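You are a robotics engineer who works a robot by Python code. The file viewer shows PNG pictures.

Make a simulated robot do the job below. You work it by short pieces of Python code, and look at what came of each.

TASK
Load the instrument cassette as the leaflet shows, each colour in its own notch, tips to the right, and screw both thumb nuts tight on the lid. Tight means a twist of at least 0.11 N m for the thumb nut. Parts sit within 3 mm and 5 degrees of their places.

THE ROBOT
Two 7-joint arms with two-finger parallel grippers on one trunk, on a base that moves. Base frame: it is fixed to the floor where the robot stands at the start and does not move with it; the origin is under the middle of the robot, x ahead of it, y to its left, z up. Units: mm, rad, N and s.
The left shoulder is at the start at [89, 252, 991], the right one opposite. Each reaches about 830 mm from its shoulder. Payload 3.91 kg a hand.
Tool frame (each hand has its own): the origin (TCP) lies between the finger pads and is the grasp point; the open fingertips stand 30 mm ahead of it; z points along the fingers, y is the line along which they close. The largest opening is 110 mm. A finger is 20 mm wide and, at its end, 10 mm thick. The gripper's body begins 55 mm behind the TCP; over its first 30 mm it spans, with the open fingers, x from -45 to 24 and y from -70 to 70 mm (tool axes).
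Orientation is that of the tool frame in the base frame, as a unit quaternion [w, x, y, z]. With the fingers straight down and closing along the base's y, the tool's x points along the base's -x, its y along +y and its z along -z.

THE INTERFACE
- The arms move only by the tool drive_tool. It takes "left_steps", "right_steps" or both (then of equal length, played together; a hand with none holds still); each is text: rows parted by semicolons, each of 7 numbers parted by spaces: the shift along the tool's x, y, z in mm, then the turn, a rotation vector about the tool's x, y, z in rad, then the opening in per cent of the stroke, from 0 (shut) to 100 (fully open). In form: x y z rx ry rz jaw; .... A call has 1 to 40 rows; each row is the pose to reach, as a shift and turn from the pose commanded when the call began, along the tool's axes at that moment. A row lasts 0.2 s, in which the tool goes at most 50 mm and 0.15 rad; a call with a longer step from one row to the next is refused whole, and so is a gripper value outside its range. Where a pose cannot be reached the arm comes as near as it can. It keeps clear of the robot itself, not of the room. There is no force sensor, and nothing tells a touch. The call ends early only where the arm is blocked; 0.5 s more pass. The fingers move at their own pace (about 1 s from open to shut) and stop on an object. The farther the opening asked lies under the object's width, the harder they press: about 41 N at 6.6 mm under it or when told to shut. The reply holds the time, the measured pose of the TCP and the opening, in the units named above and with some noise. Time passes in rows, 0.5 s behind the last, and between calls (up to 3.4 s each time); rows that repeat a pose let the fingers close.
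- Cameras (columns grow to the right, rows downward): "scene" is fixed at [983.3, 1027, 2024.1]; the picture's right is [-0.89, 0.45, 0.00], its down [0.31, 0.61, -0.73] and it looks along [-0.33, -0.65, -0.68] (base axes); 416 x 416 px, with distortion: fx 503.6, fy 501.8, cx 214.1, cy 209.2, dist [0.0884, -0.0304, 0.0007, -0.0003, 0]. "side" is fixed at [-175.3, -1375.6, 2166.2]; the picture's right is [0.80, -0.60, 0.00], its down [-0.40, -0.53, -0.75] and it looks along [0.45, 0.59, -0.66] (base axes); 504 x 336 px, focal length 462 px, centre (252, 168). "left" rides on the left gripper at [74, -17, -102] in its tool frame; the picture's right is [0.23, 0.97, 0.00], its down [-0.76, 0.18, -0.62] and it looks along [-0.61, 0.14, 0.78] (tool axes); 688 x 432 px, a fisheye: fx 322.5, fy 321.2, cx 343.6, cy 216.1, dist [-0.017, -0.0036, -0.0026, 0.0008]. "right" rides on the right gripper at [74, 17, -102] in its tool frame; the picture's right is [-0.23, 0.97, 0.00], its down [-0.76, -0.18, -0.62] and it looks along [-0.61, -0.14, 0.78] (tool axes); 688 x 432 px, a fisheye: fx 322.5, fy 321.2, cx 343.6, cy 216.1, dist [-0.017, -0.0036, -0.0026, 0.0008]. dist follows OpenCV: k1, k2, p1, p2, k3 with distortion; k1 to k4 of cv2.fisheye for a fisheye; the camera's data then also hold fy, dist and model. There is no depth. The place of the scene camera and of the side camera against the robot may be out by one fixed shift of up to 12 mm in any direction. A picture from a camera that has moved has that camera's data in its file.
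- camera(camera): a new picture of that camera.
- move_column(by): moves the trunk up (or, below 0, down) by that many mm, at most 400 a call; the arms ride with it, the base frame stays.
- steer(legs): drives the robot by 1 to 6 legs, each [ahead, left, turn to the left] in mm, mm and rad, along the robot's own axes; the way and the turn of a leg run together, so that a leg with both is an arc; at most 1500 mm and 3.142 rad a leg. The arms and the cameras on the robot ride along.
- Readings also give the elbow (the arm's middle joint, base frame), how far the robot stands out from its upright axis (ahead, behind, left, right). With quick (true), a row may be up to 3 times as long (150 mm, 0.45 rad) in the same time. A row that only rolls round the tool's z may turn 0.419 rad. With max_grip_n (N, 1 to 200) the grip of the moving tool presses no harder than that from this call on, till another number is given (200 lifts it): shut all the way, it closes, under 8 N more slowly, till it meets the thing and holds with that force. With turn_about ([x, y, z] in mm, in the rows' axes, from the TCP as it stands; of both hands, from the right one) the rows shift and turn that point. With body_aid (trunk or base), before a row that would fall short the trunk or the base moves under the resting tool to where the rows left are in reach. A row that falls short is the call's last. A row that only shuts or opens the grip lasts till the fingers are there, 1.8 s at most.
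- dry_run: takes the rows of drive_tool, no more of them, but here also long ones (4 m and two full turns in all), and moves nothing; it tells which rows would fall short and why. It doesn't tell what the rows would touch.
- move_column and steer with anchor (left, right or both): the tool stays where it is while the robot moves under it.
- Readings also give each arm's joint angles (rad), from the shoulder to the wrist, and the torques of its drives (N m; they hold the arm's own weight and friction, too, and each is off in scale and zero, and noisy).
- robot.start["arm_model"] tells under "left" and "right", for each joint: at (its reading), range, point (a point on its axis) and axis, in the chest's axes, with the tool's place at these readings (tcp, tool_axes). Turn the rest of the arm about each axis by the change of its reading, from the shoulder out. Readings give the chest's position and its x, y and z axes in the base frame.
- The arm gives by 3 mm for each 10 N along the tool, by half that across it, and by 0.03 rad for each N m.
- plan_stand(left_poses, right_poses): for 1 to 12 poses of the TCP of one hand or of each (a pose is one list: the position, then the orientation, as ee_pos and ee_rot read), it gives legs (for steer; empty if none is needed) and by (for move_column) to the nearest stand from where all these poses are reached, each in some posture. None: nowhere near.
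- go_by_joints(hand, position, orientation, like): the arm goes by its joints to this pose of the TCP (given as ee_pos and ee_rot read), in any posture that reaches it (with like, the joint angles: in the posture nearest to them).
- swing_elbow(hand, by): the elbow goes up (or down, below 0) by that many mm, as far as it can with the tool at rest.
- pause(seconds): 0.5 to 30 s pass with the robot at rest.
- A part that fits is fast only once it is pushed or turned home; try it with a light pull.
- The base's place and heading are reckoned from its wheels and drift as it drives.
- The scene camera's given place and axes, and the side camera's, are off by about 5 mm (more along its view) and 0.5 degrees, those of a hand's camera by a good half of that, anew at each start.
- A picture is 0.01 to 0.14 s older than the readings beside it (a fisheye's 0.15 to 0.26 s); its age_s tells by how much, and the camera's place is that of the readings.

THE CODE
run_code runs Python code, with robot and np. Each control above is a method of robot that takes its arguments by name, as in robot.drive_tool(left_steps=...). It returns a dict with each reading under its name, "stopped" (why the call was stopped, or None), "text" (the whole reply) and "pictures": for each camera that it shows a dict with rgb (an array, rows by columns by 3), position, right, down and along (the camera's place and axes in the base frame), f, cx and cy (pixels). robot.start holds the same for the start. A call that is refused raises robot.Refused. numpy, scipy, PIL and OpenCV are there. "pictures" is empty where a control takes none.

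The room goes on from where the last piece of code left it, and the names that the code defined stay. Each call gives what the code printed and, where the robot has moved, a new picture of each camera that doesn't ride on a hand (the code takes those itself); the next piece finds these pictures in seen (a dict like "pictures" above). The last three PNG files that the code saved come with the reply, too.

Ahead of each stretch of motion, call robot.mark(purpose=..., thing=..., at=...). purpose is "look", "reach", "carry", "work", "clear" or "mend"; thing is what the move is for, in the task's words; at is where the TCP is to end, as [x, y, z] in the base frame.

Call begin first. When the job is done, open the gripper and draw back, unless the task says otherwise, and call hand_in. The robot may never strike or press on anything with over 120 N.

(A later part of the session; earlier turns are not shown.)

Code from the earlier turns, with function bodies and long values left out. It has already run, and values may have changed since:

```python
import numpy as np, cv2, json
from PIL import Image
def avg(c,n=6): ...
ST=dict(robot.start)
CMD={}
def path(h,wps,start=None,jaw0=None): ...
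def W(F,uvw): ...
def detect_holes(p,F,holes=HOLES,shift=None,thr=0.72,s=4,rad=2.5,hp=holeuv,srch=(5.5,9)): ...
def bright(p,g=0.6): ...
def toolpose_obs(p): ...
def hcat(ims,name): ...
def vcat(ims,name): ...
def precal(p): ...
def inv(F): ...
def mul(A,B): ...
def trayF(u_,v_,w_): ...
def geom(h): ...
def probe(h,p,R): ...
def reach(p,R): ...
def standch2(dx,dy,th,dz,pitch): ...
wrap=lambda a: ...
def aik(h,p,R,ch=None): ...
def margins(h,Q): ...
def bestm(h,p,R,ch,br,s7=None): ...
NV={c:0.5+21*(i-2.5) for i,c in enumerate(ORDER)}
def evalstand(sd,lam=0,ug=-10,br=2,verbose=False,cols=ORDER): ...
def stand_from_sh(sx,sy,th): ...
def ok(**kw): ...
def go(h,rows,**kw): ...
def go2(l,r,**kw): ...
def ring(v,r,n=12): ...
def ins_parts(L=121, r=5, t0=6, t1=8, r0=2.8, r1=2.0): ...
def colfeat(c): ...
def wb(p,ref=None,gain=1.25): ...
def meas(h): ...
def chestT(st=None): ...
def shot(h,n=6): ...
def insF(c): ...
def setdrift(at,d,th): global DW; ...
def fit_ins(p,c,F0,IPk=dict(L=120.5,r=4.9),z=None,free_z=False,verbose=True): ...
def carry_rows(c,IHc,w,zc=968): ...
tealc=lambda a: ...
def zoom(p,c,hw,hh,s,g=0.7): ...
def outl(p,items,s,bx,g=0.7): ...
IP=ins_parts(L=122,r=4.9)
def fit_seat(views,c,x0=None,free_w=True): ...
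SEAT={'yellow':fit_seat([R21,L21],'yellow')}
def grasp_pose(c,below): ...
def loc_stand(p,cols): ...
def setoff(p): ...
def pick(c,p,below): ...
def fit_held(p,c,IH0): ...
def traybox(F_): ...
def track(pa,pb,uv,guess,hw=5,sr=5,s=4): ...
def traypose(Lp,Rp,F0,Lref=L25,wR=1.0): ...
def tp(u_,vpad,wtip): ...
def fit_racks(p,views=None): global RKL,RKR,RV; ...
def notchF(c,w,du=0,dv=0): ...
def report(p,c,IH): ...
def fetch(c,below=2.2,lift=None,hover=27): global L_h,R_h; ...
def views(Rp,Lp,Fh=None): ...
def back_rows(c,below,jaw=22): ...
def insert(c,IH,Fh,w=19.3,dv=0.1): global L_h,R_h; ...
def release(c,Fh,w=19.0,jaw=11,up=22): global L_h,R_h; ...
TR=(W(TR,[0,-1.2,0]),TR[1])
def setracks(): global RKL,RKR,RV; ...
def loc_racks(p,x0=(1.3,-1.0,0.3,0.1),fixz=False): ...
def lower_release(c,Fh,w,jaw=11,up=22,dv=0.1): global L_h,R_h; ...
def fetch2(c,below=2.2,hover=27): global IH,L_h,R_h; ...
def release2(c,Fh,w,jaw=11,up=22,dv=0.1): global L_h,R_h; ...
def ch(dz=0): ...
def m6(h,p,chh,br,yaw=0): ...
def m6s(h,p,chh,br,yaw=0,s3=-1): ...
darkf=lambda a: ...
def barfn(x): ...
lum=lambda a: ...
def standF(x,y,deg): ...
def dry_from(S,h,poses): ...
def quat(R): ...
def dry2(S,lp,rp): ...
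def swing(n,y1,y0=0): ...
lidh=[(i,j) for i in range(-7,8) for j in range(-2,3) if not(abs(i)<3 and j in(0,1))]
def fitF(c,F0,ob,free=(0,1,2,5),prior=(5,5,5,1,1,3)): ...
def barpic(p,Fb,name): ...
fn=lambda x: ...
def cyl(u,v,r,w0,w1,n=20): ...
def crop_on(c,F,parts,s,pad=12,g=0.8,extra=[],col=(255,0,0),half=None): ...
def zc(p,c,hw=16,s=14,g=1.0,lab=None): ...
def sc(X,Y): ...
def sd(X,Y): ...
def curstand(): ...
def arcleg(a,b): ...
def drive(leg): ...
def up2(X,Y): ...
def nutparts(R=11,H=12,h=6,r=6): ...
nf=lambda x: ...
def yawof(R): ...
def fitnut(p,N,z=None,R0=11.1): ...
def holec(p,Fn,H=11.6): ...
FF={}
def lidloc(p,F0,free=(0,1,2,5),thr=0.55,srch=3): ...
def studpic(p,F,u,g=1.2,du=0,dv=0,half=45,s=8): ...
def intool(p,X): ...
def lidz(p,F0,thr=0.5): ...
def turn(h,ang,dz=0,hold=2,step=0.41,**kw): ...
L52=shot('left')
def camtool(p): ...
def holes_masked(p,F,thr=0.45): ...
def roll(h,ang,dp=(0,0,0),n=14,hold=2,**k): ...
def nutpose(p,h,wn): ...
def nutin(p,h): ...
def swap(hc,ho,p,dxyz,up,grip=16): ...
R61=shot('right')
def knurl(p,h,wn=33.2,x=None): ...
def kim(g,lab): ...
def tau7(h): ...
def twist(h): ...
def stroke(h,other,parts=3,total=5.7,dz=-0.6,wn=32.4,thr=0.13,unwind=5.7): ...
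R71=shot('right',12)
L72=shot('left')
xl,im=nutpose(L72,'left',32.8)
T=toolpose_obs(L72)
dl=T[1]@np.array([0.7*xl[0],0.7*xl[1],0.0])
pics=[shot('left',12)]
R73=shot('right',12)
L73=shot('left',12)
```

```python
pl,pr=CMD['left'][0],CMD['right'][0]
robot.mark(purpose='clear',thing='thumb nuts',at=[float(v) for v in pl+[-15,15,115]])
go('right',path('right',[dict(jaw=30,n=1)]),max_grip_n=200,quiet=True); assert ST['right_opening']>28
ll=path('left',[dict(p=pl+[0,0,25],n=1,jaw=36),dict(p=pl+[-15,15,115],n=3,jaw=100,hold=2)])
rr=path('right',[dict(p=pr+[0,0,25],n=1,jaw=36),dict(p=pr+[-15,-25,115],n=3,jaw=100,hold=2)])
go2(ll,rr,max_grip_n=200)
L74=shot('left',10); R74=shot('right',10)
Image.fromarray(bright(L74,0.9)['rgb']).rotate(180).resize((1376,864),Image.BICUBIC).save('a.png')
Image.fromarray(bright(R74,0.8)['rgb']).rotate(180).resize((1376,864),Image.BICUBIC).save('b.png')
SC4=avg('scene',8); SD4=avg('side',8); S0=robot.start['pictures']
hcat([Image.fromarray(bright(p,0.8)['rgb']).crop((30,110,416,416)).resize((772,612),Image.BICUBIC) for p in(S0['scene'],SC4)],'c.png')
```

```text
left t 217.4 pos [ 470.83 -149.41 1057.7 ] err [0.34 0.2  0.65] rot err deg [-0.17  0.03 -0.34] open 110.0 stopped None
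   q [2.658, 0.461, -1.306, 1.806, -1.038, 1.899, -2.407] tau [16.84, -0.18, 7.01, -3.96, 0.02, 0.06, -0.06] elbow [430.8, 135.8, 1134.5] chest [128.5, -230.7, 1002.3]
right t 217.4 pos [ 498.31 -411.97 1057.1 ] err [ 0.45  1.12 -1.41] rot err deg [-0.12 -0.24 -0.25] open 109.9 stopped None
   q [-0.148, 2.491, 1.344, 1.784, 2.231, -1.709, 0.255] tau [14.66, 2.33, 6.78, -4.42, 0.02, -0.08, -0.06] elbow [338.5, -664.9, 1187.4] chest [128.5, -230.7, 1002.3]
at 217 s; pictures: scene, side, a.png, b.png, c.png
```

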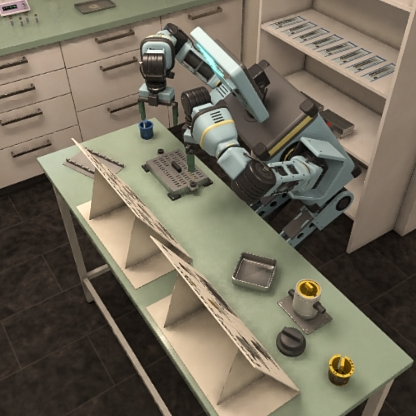

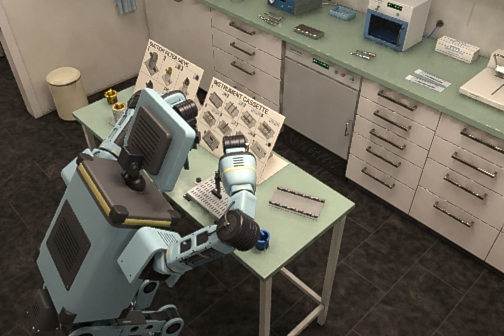

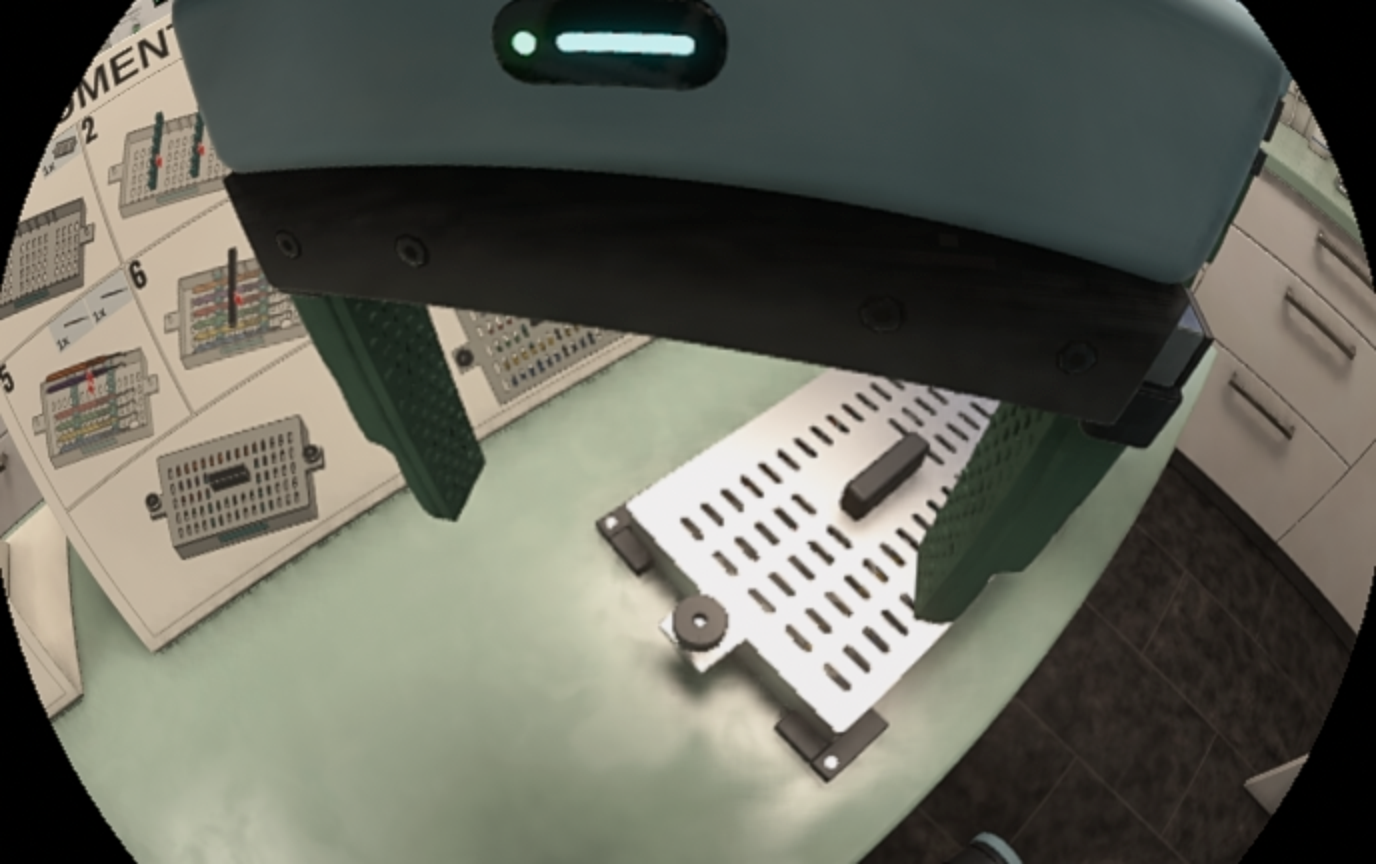

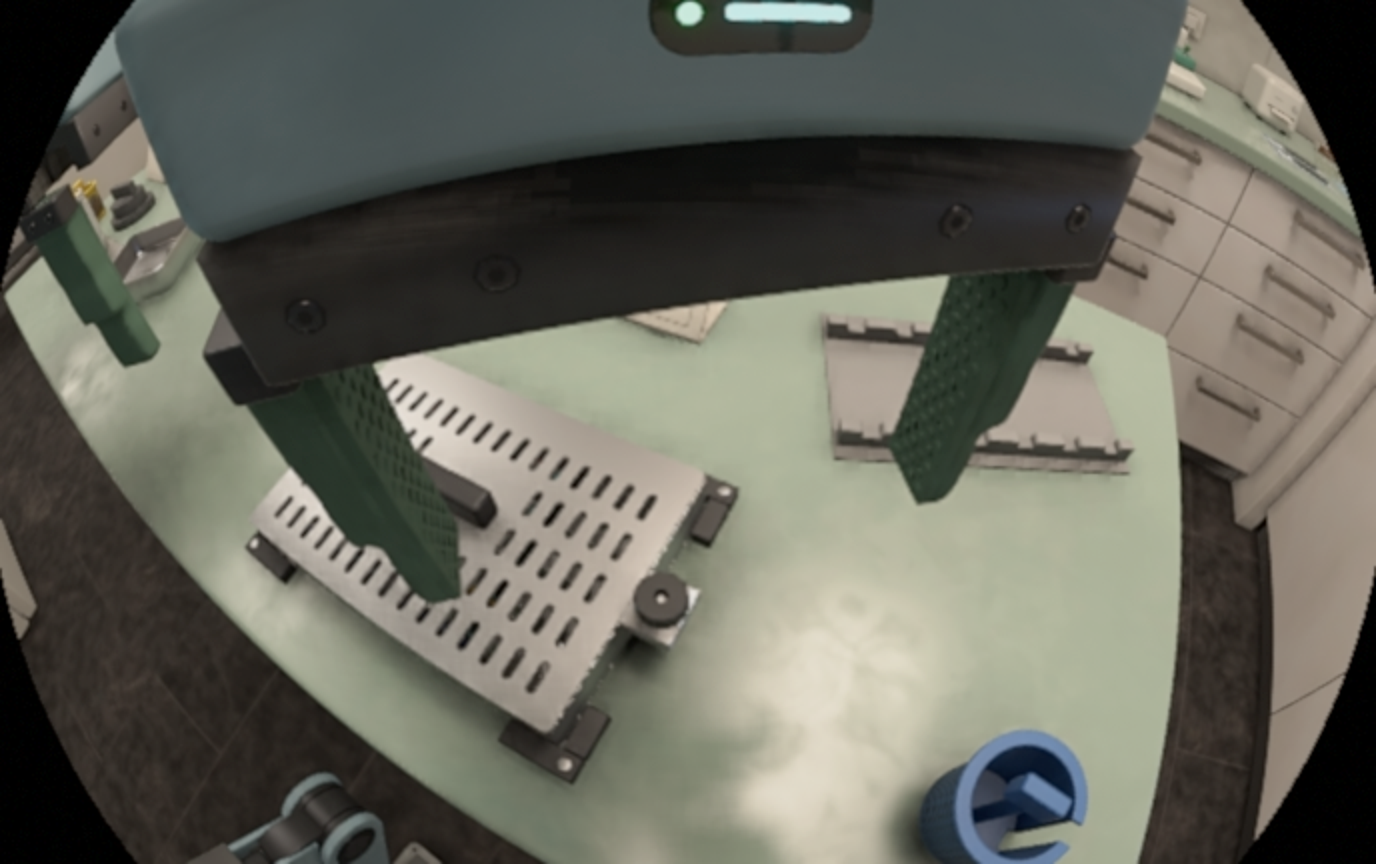

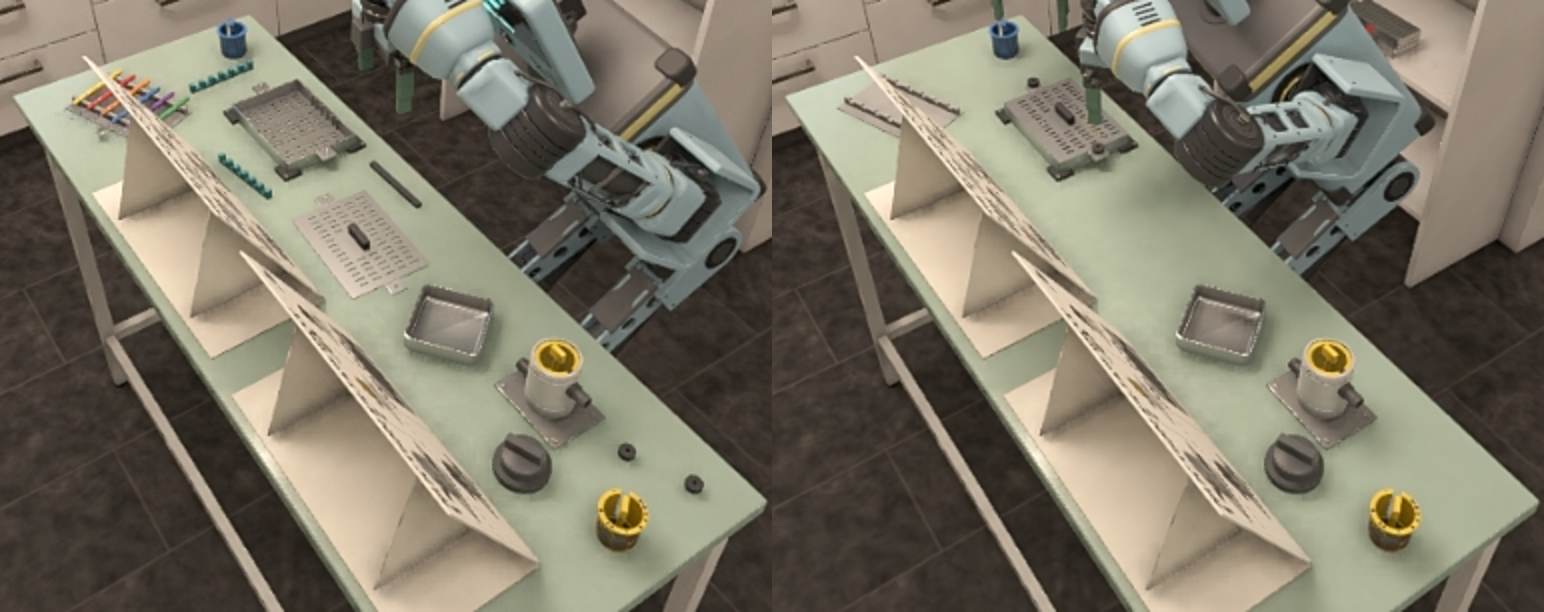

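```python
for p,h in((L74,'left'),(R74,'right')):
    c=precal(p); ob,sh=detect_holes(c,FF[h],lidh,srch=(4,4),thr=0.6); Fk=fitF(c,FF[h],ob,free=range(6)); print(h,Fk[0],'tilt',np.degrees(Fk[1][2,:2]))
ims=[]
for p,h,b in((L52,'left',[200,0,520,140]),(R61,'right',[60,0,380,240])):
    c=precal(p); ob,sh=detect_holes(c,FF[h],lidh,srch=(3,3),thr=0.6); Fk=fitF(c,FF[h],ob); Tt=(W(Fk,[0,-0.6,-26.8]),Fk[1])
    ims.append(outl(c,[(mul(Tt,mul(inv(TR),SEAT[k])),IP,(255,255,0)) for k in NV],4,b))
ims[0].save('a.png'); ims[1].save('b.png')
```

```text
fitF n 41 res 0.15 [ 0.85  0.87 -0.29 -0.06  0.06 -0.09]
left [ 500.11 -277.01  907.33] tilt [-0.06 -0.06]
fitF n 41 res 0.18 [ 0.74  1.4   0.03 -0.25 -0.52 -0.32]
right [ 499.64 -275.76  906.12] tilt [ 0.52 -0.24]
fitF n 22 res 0.17 [ 0.06 -0.66  0.36 -0.14]
fitF n 45 res 0.50 [ 0.74  0.29  0.84 -0.48]
at 217 s; pictures: a.png, b.png
```

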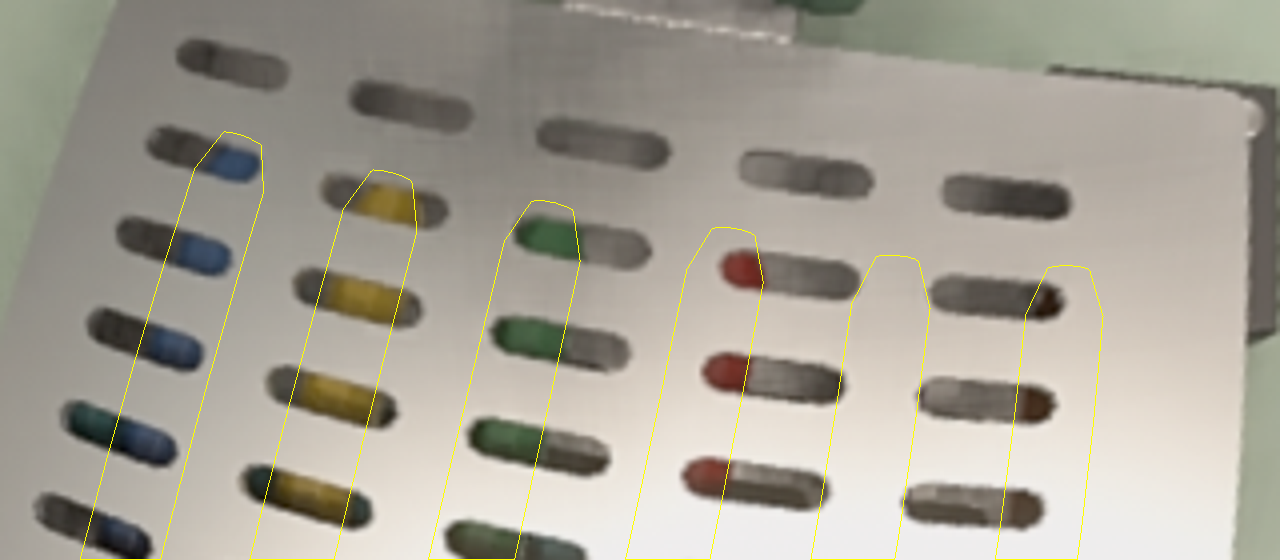

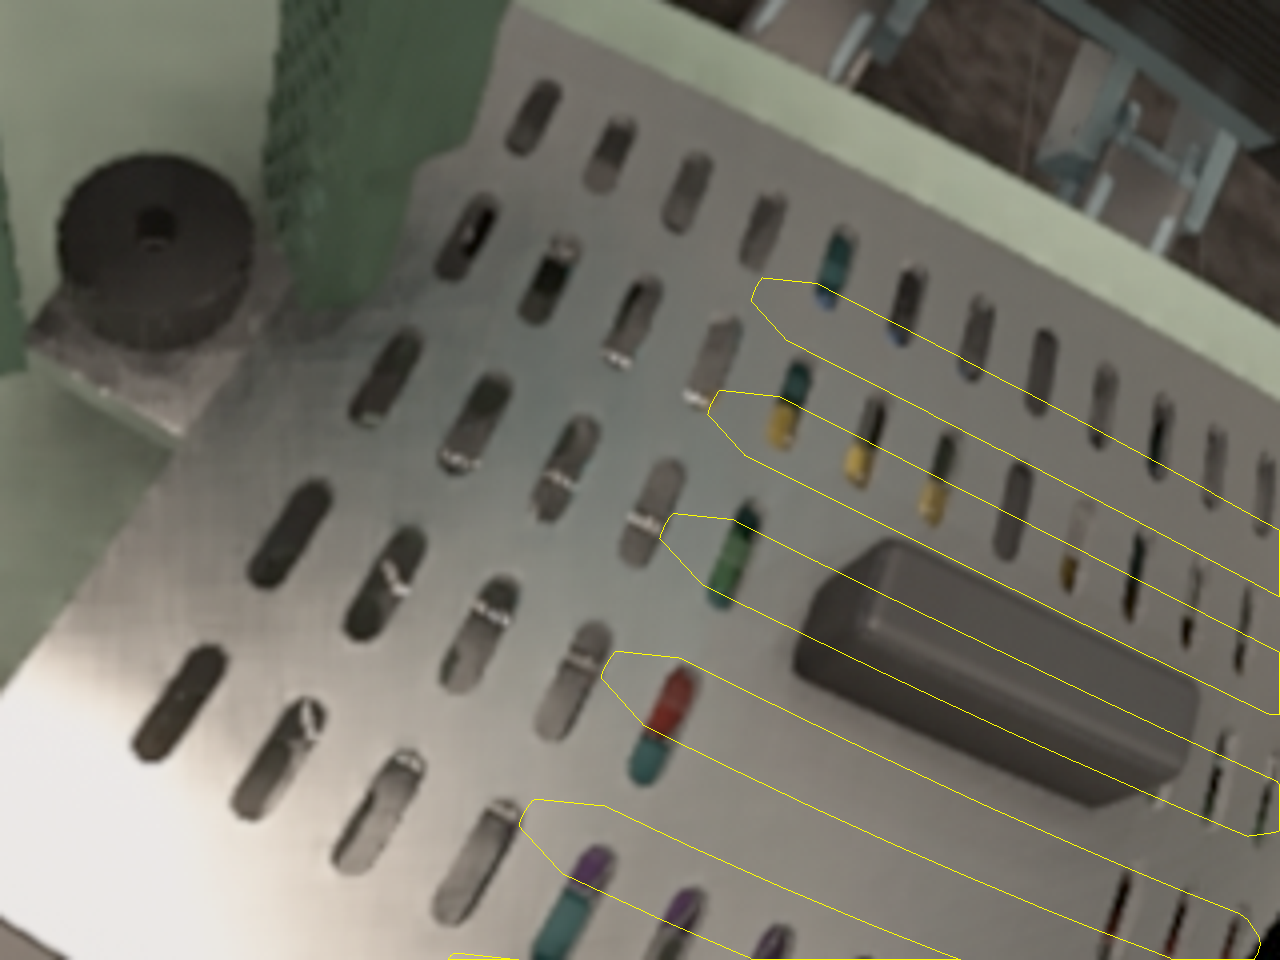

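```python
from PIL import Image
for c in ["scene","left","right"]:
    r = robot.camera(camera=c)
    im = Image.fromarray(r["pictures"][c]["rgb"])
    if c=="scene":
        im = im.resize((im.width*2, im.height*2), Image.LANCZOS)
    im.save(f"final_{c}.png")
print(r["text"][:1500])
```

```text
taken
at 217 s; pictures: final_scene.png, final_left.png, final_right.png
```

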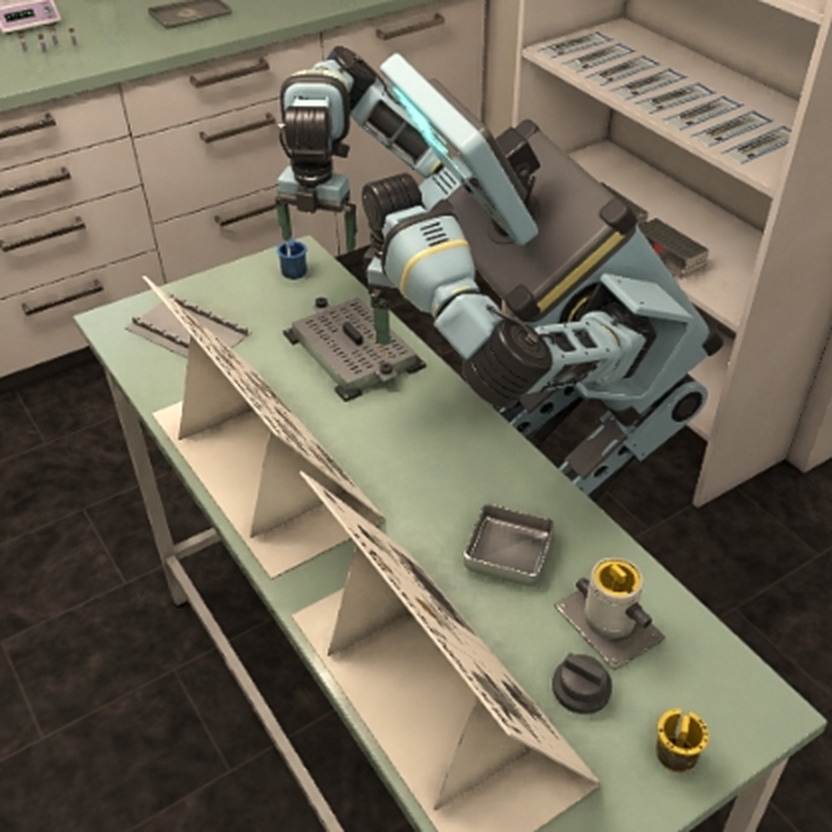

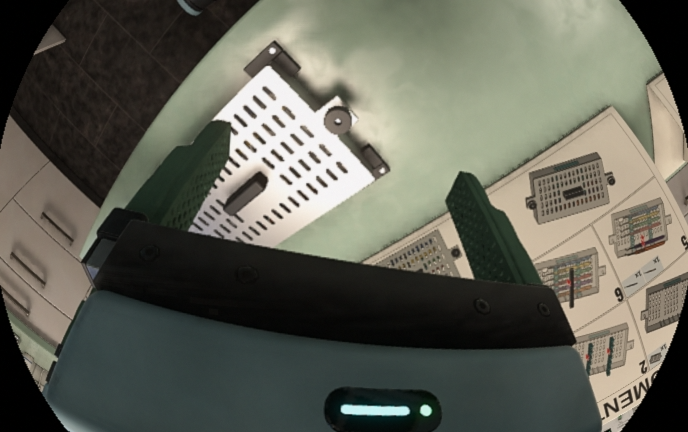

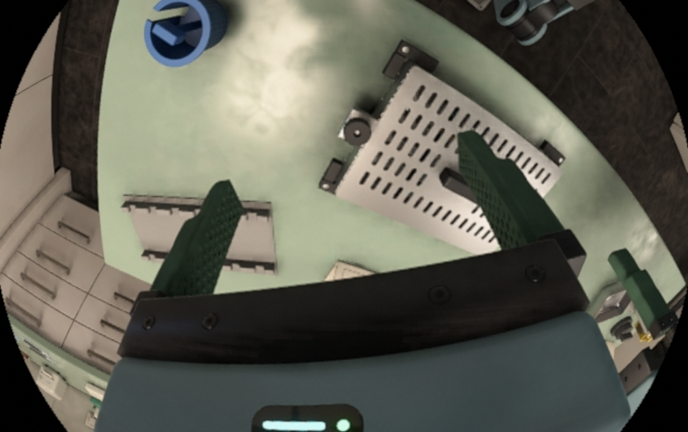

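Request:
hand_in()

```text
Handed in.
```

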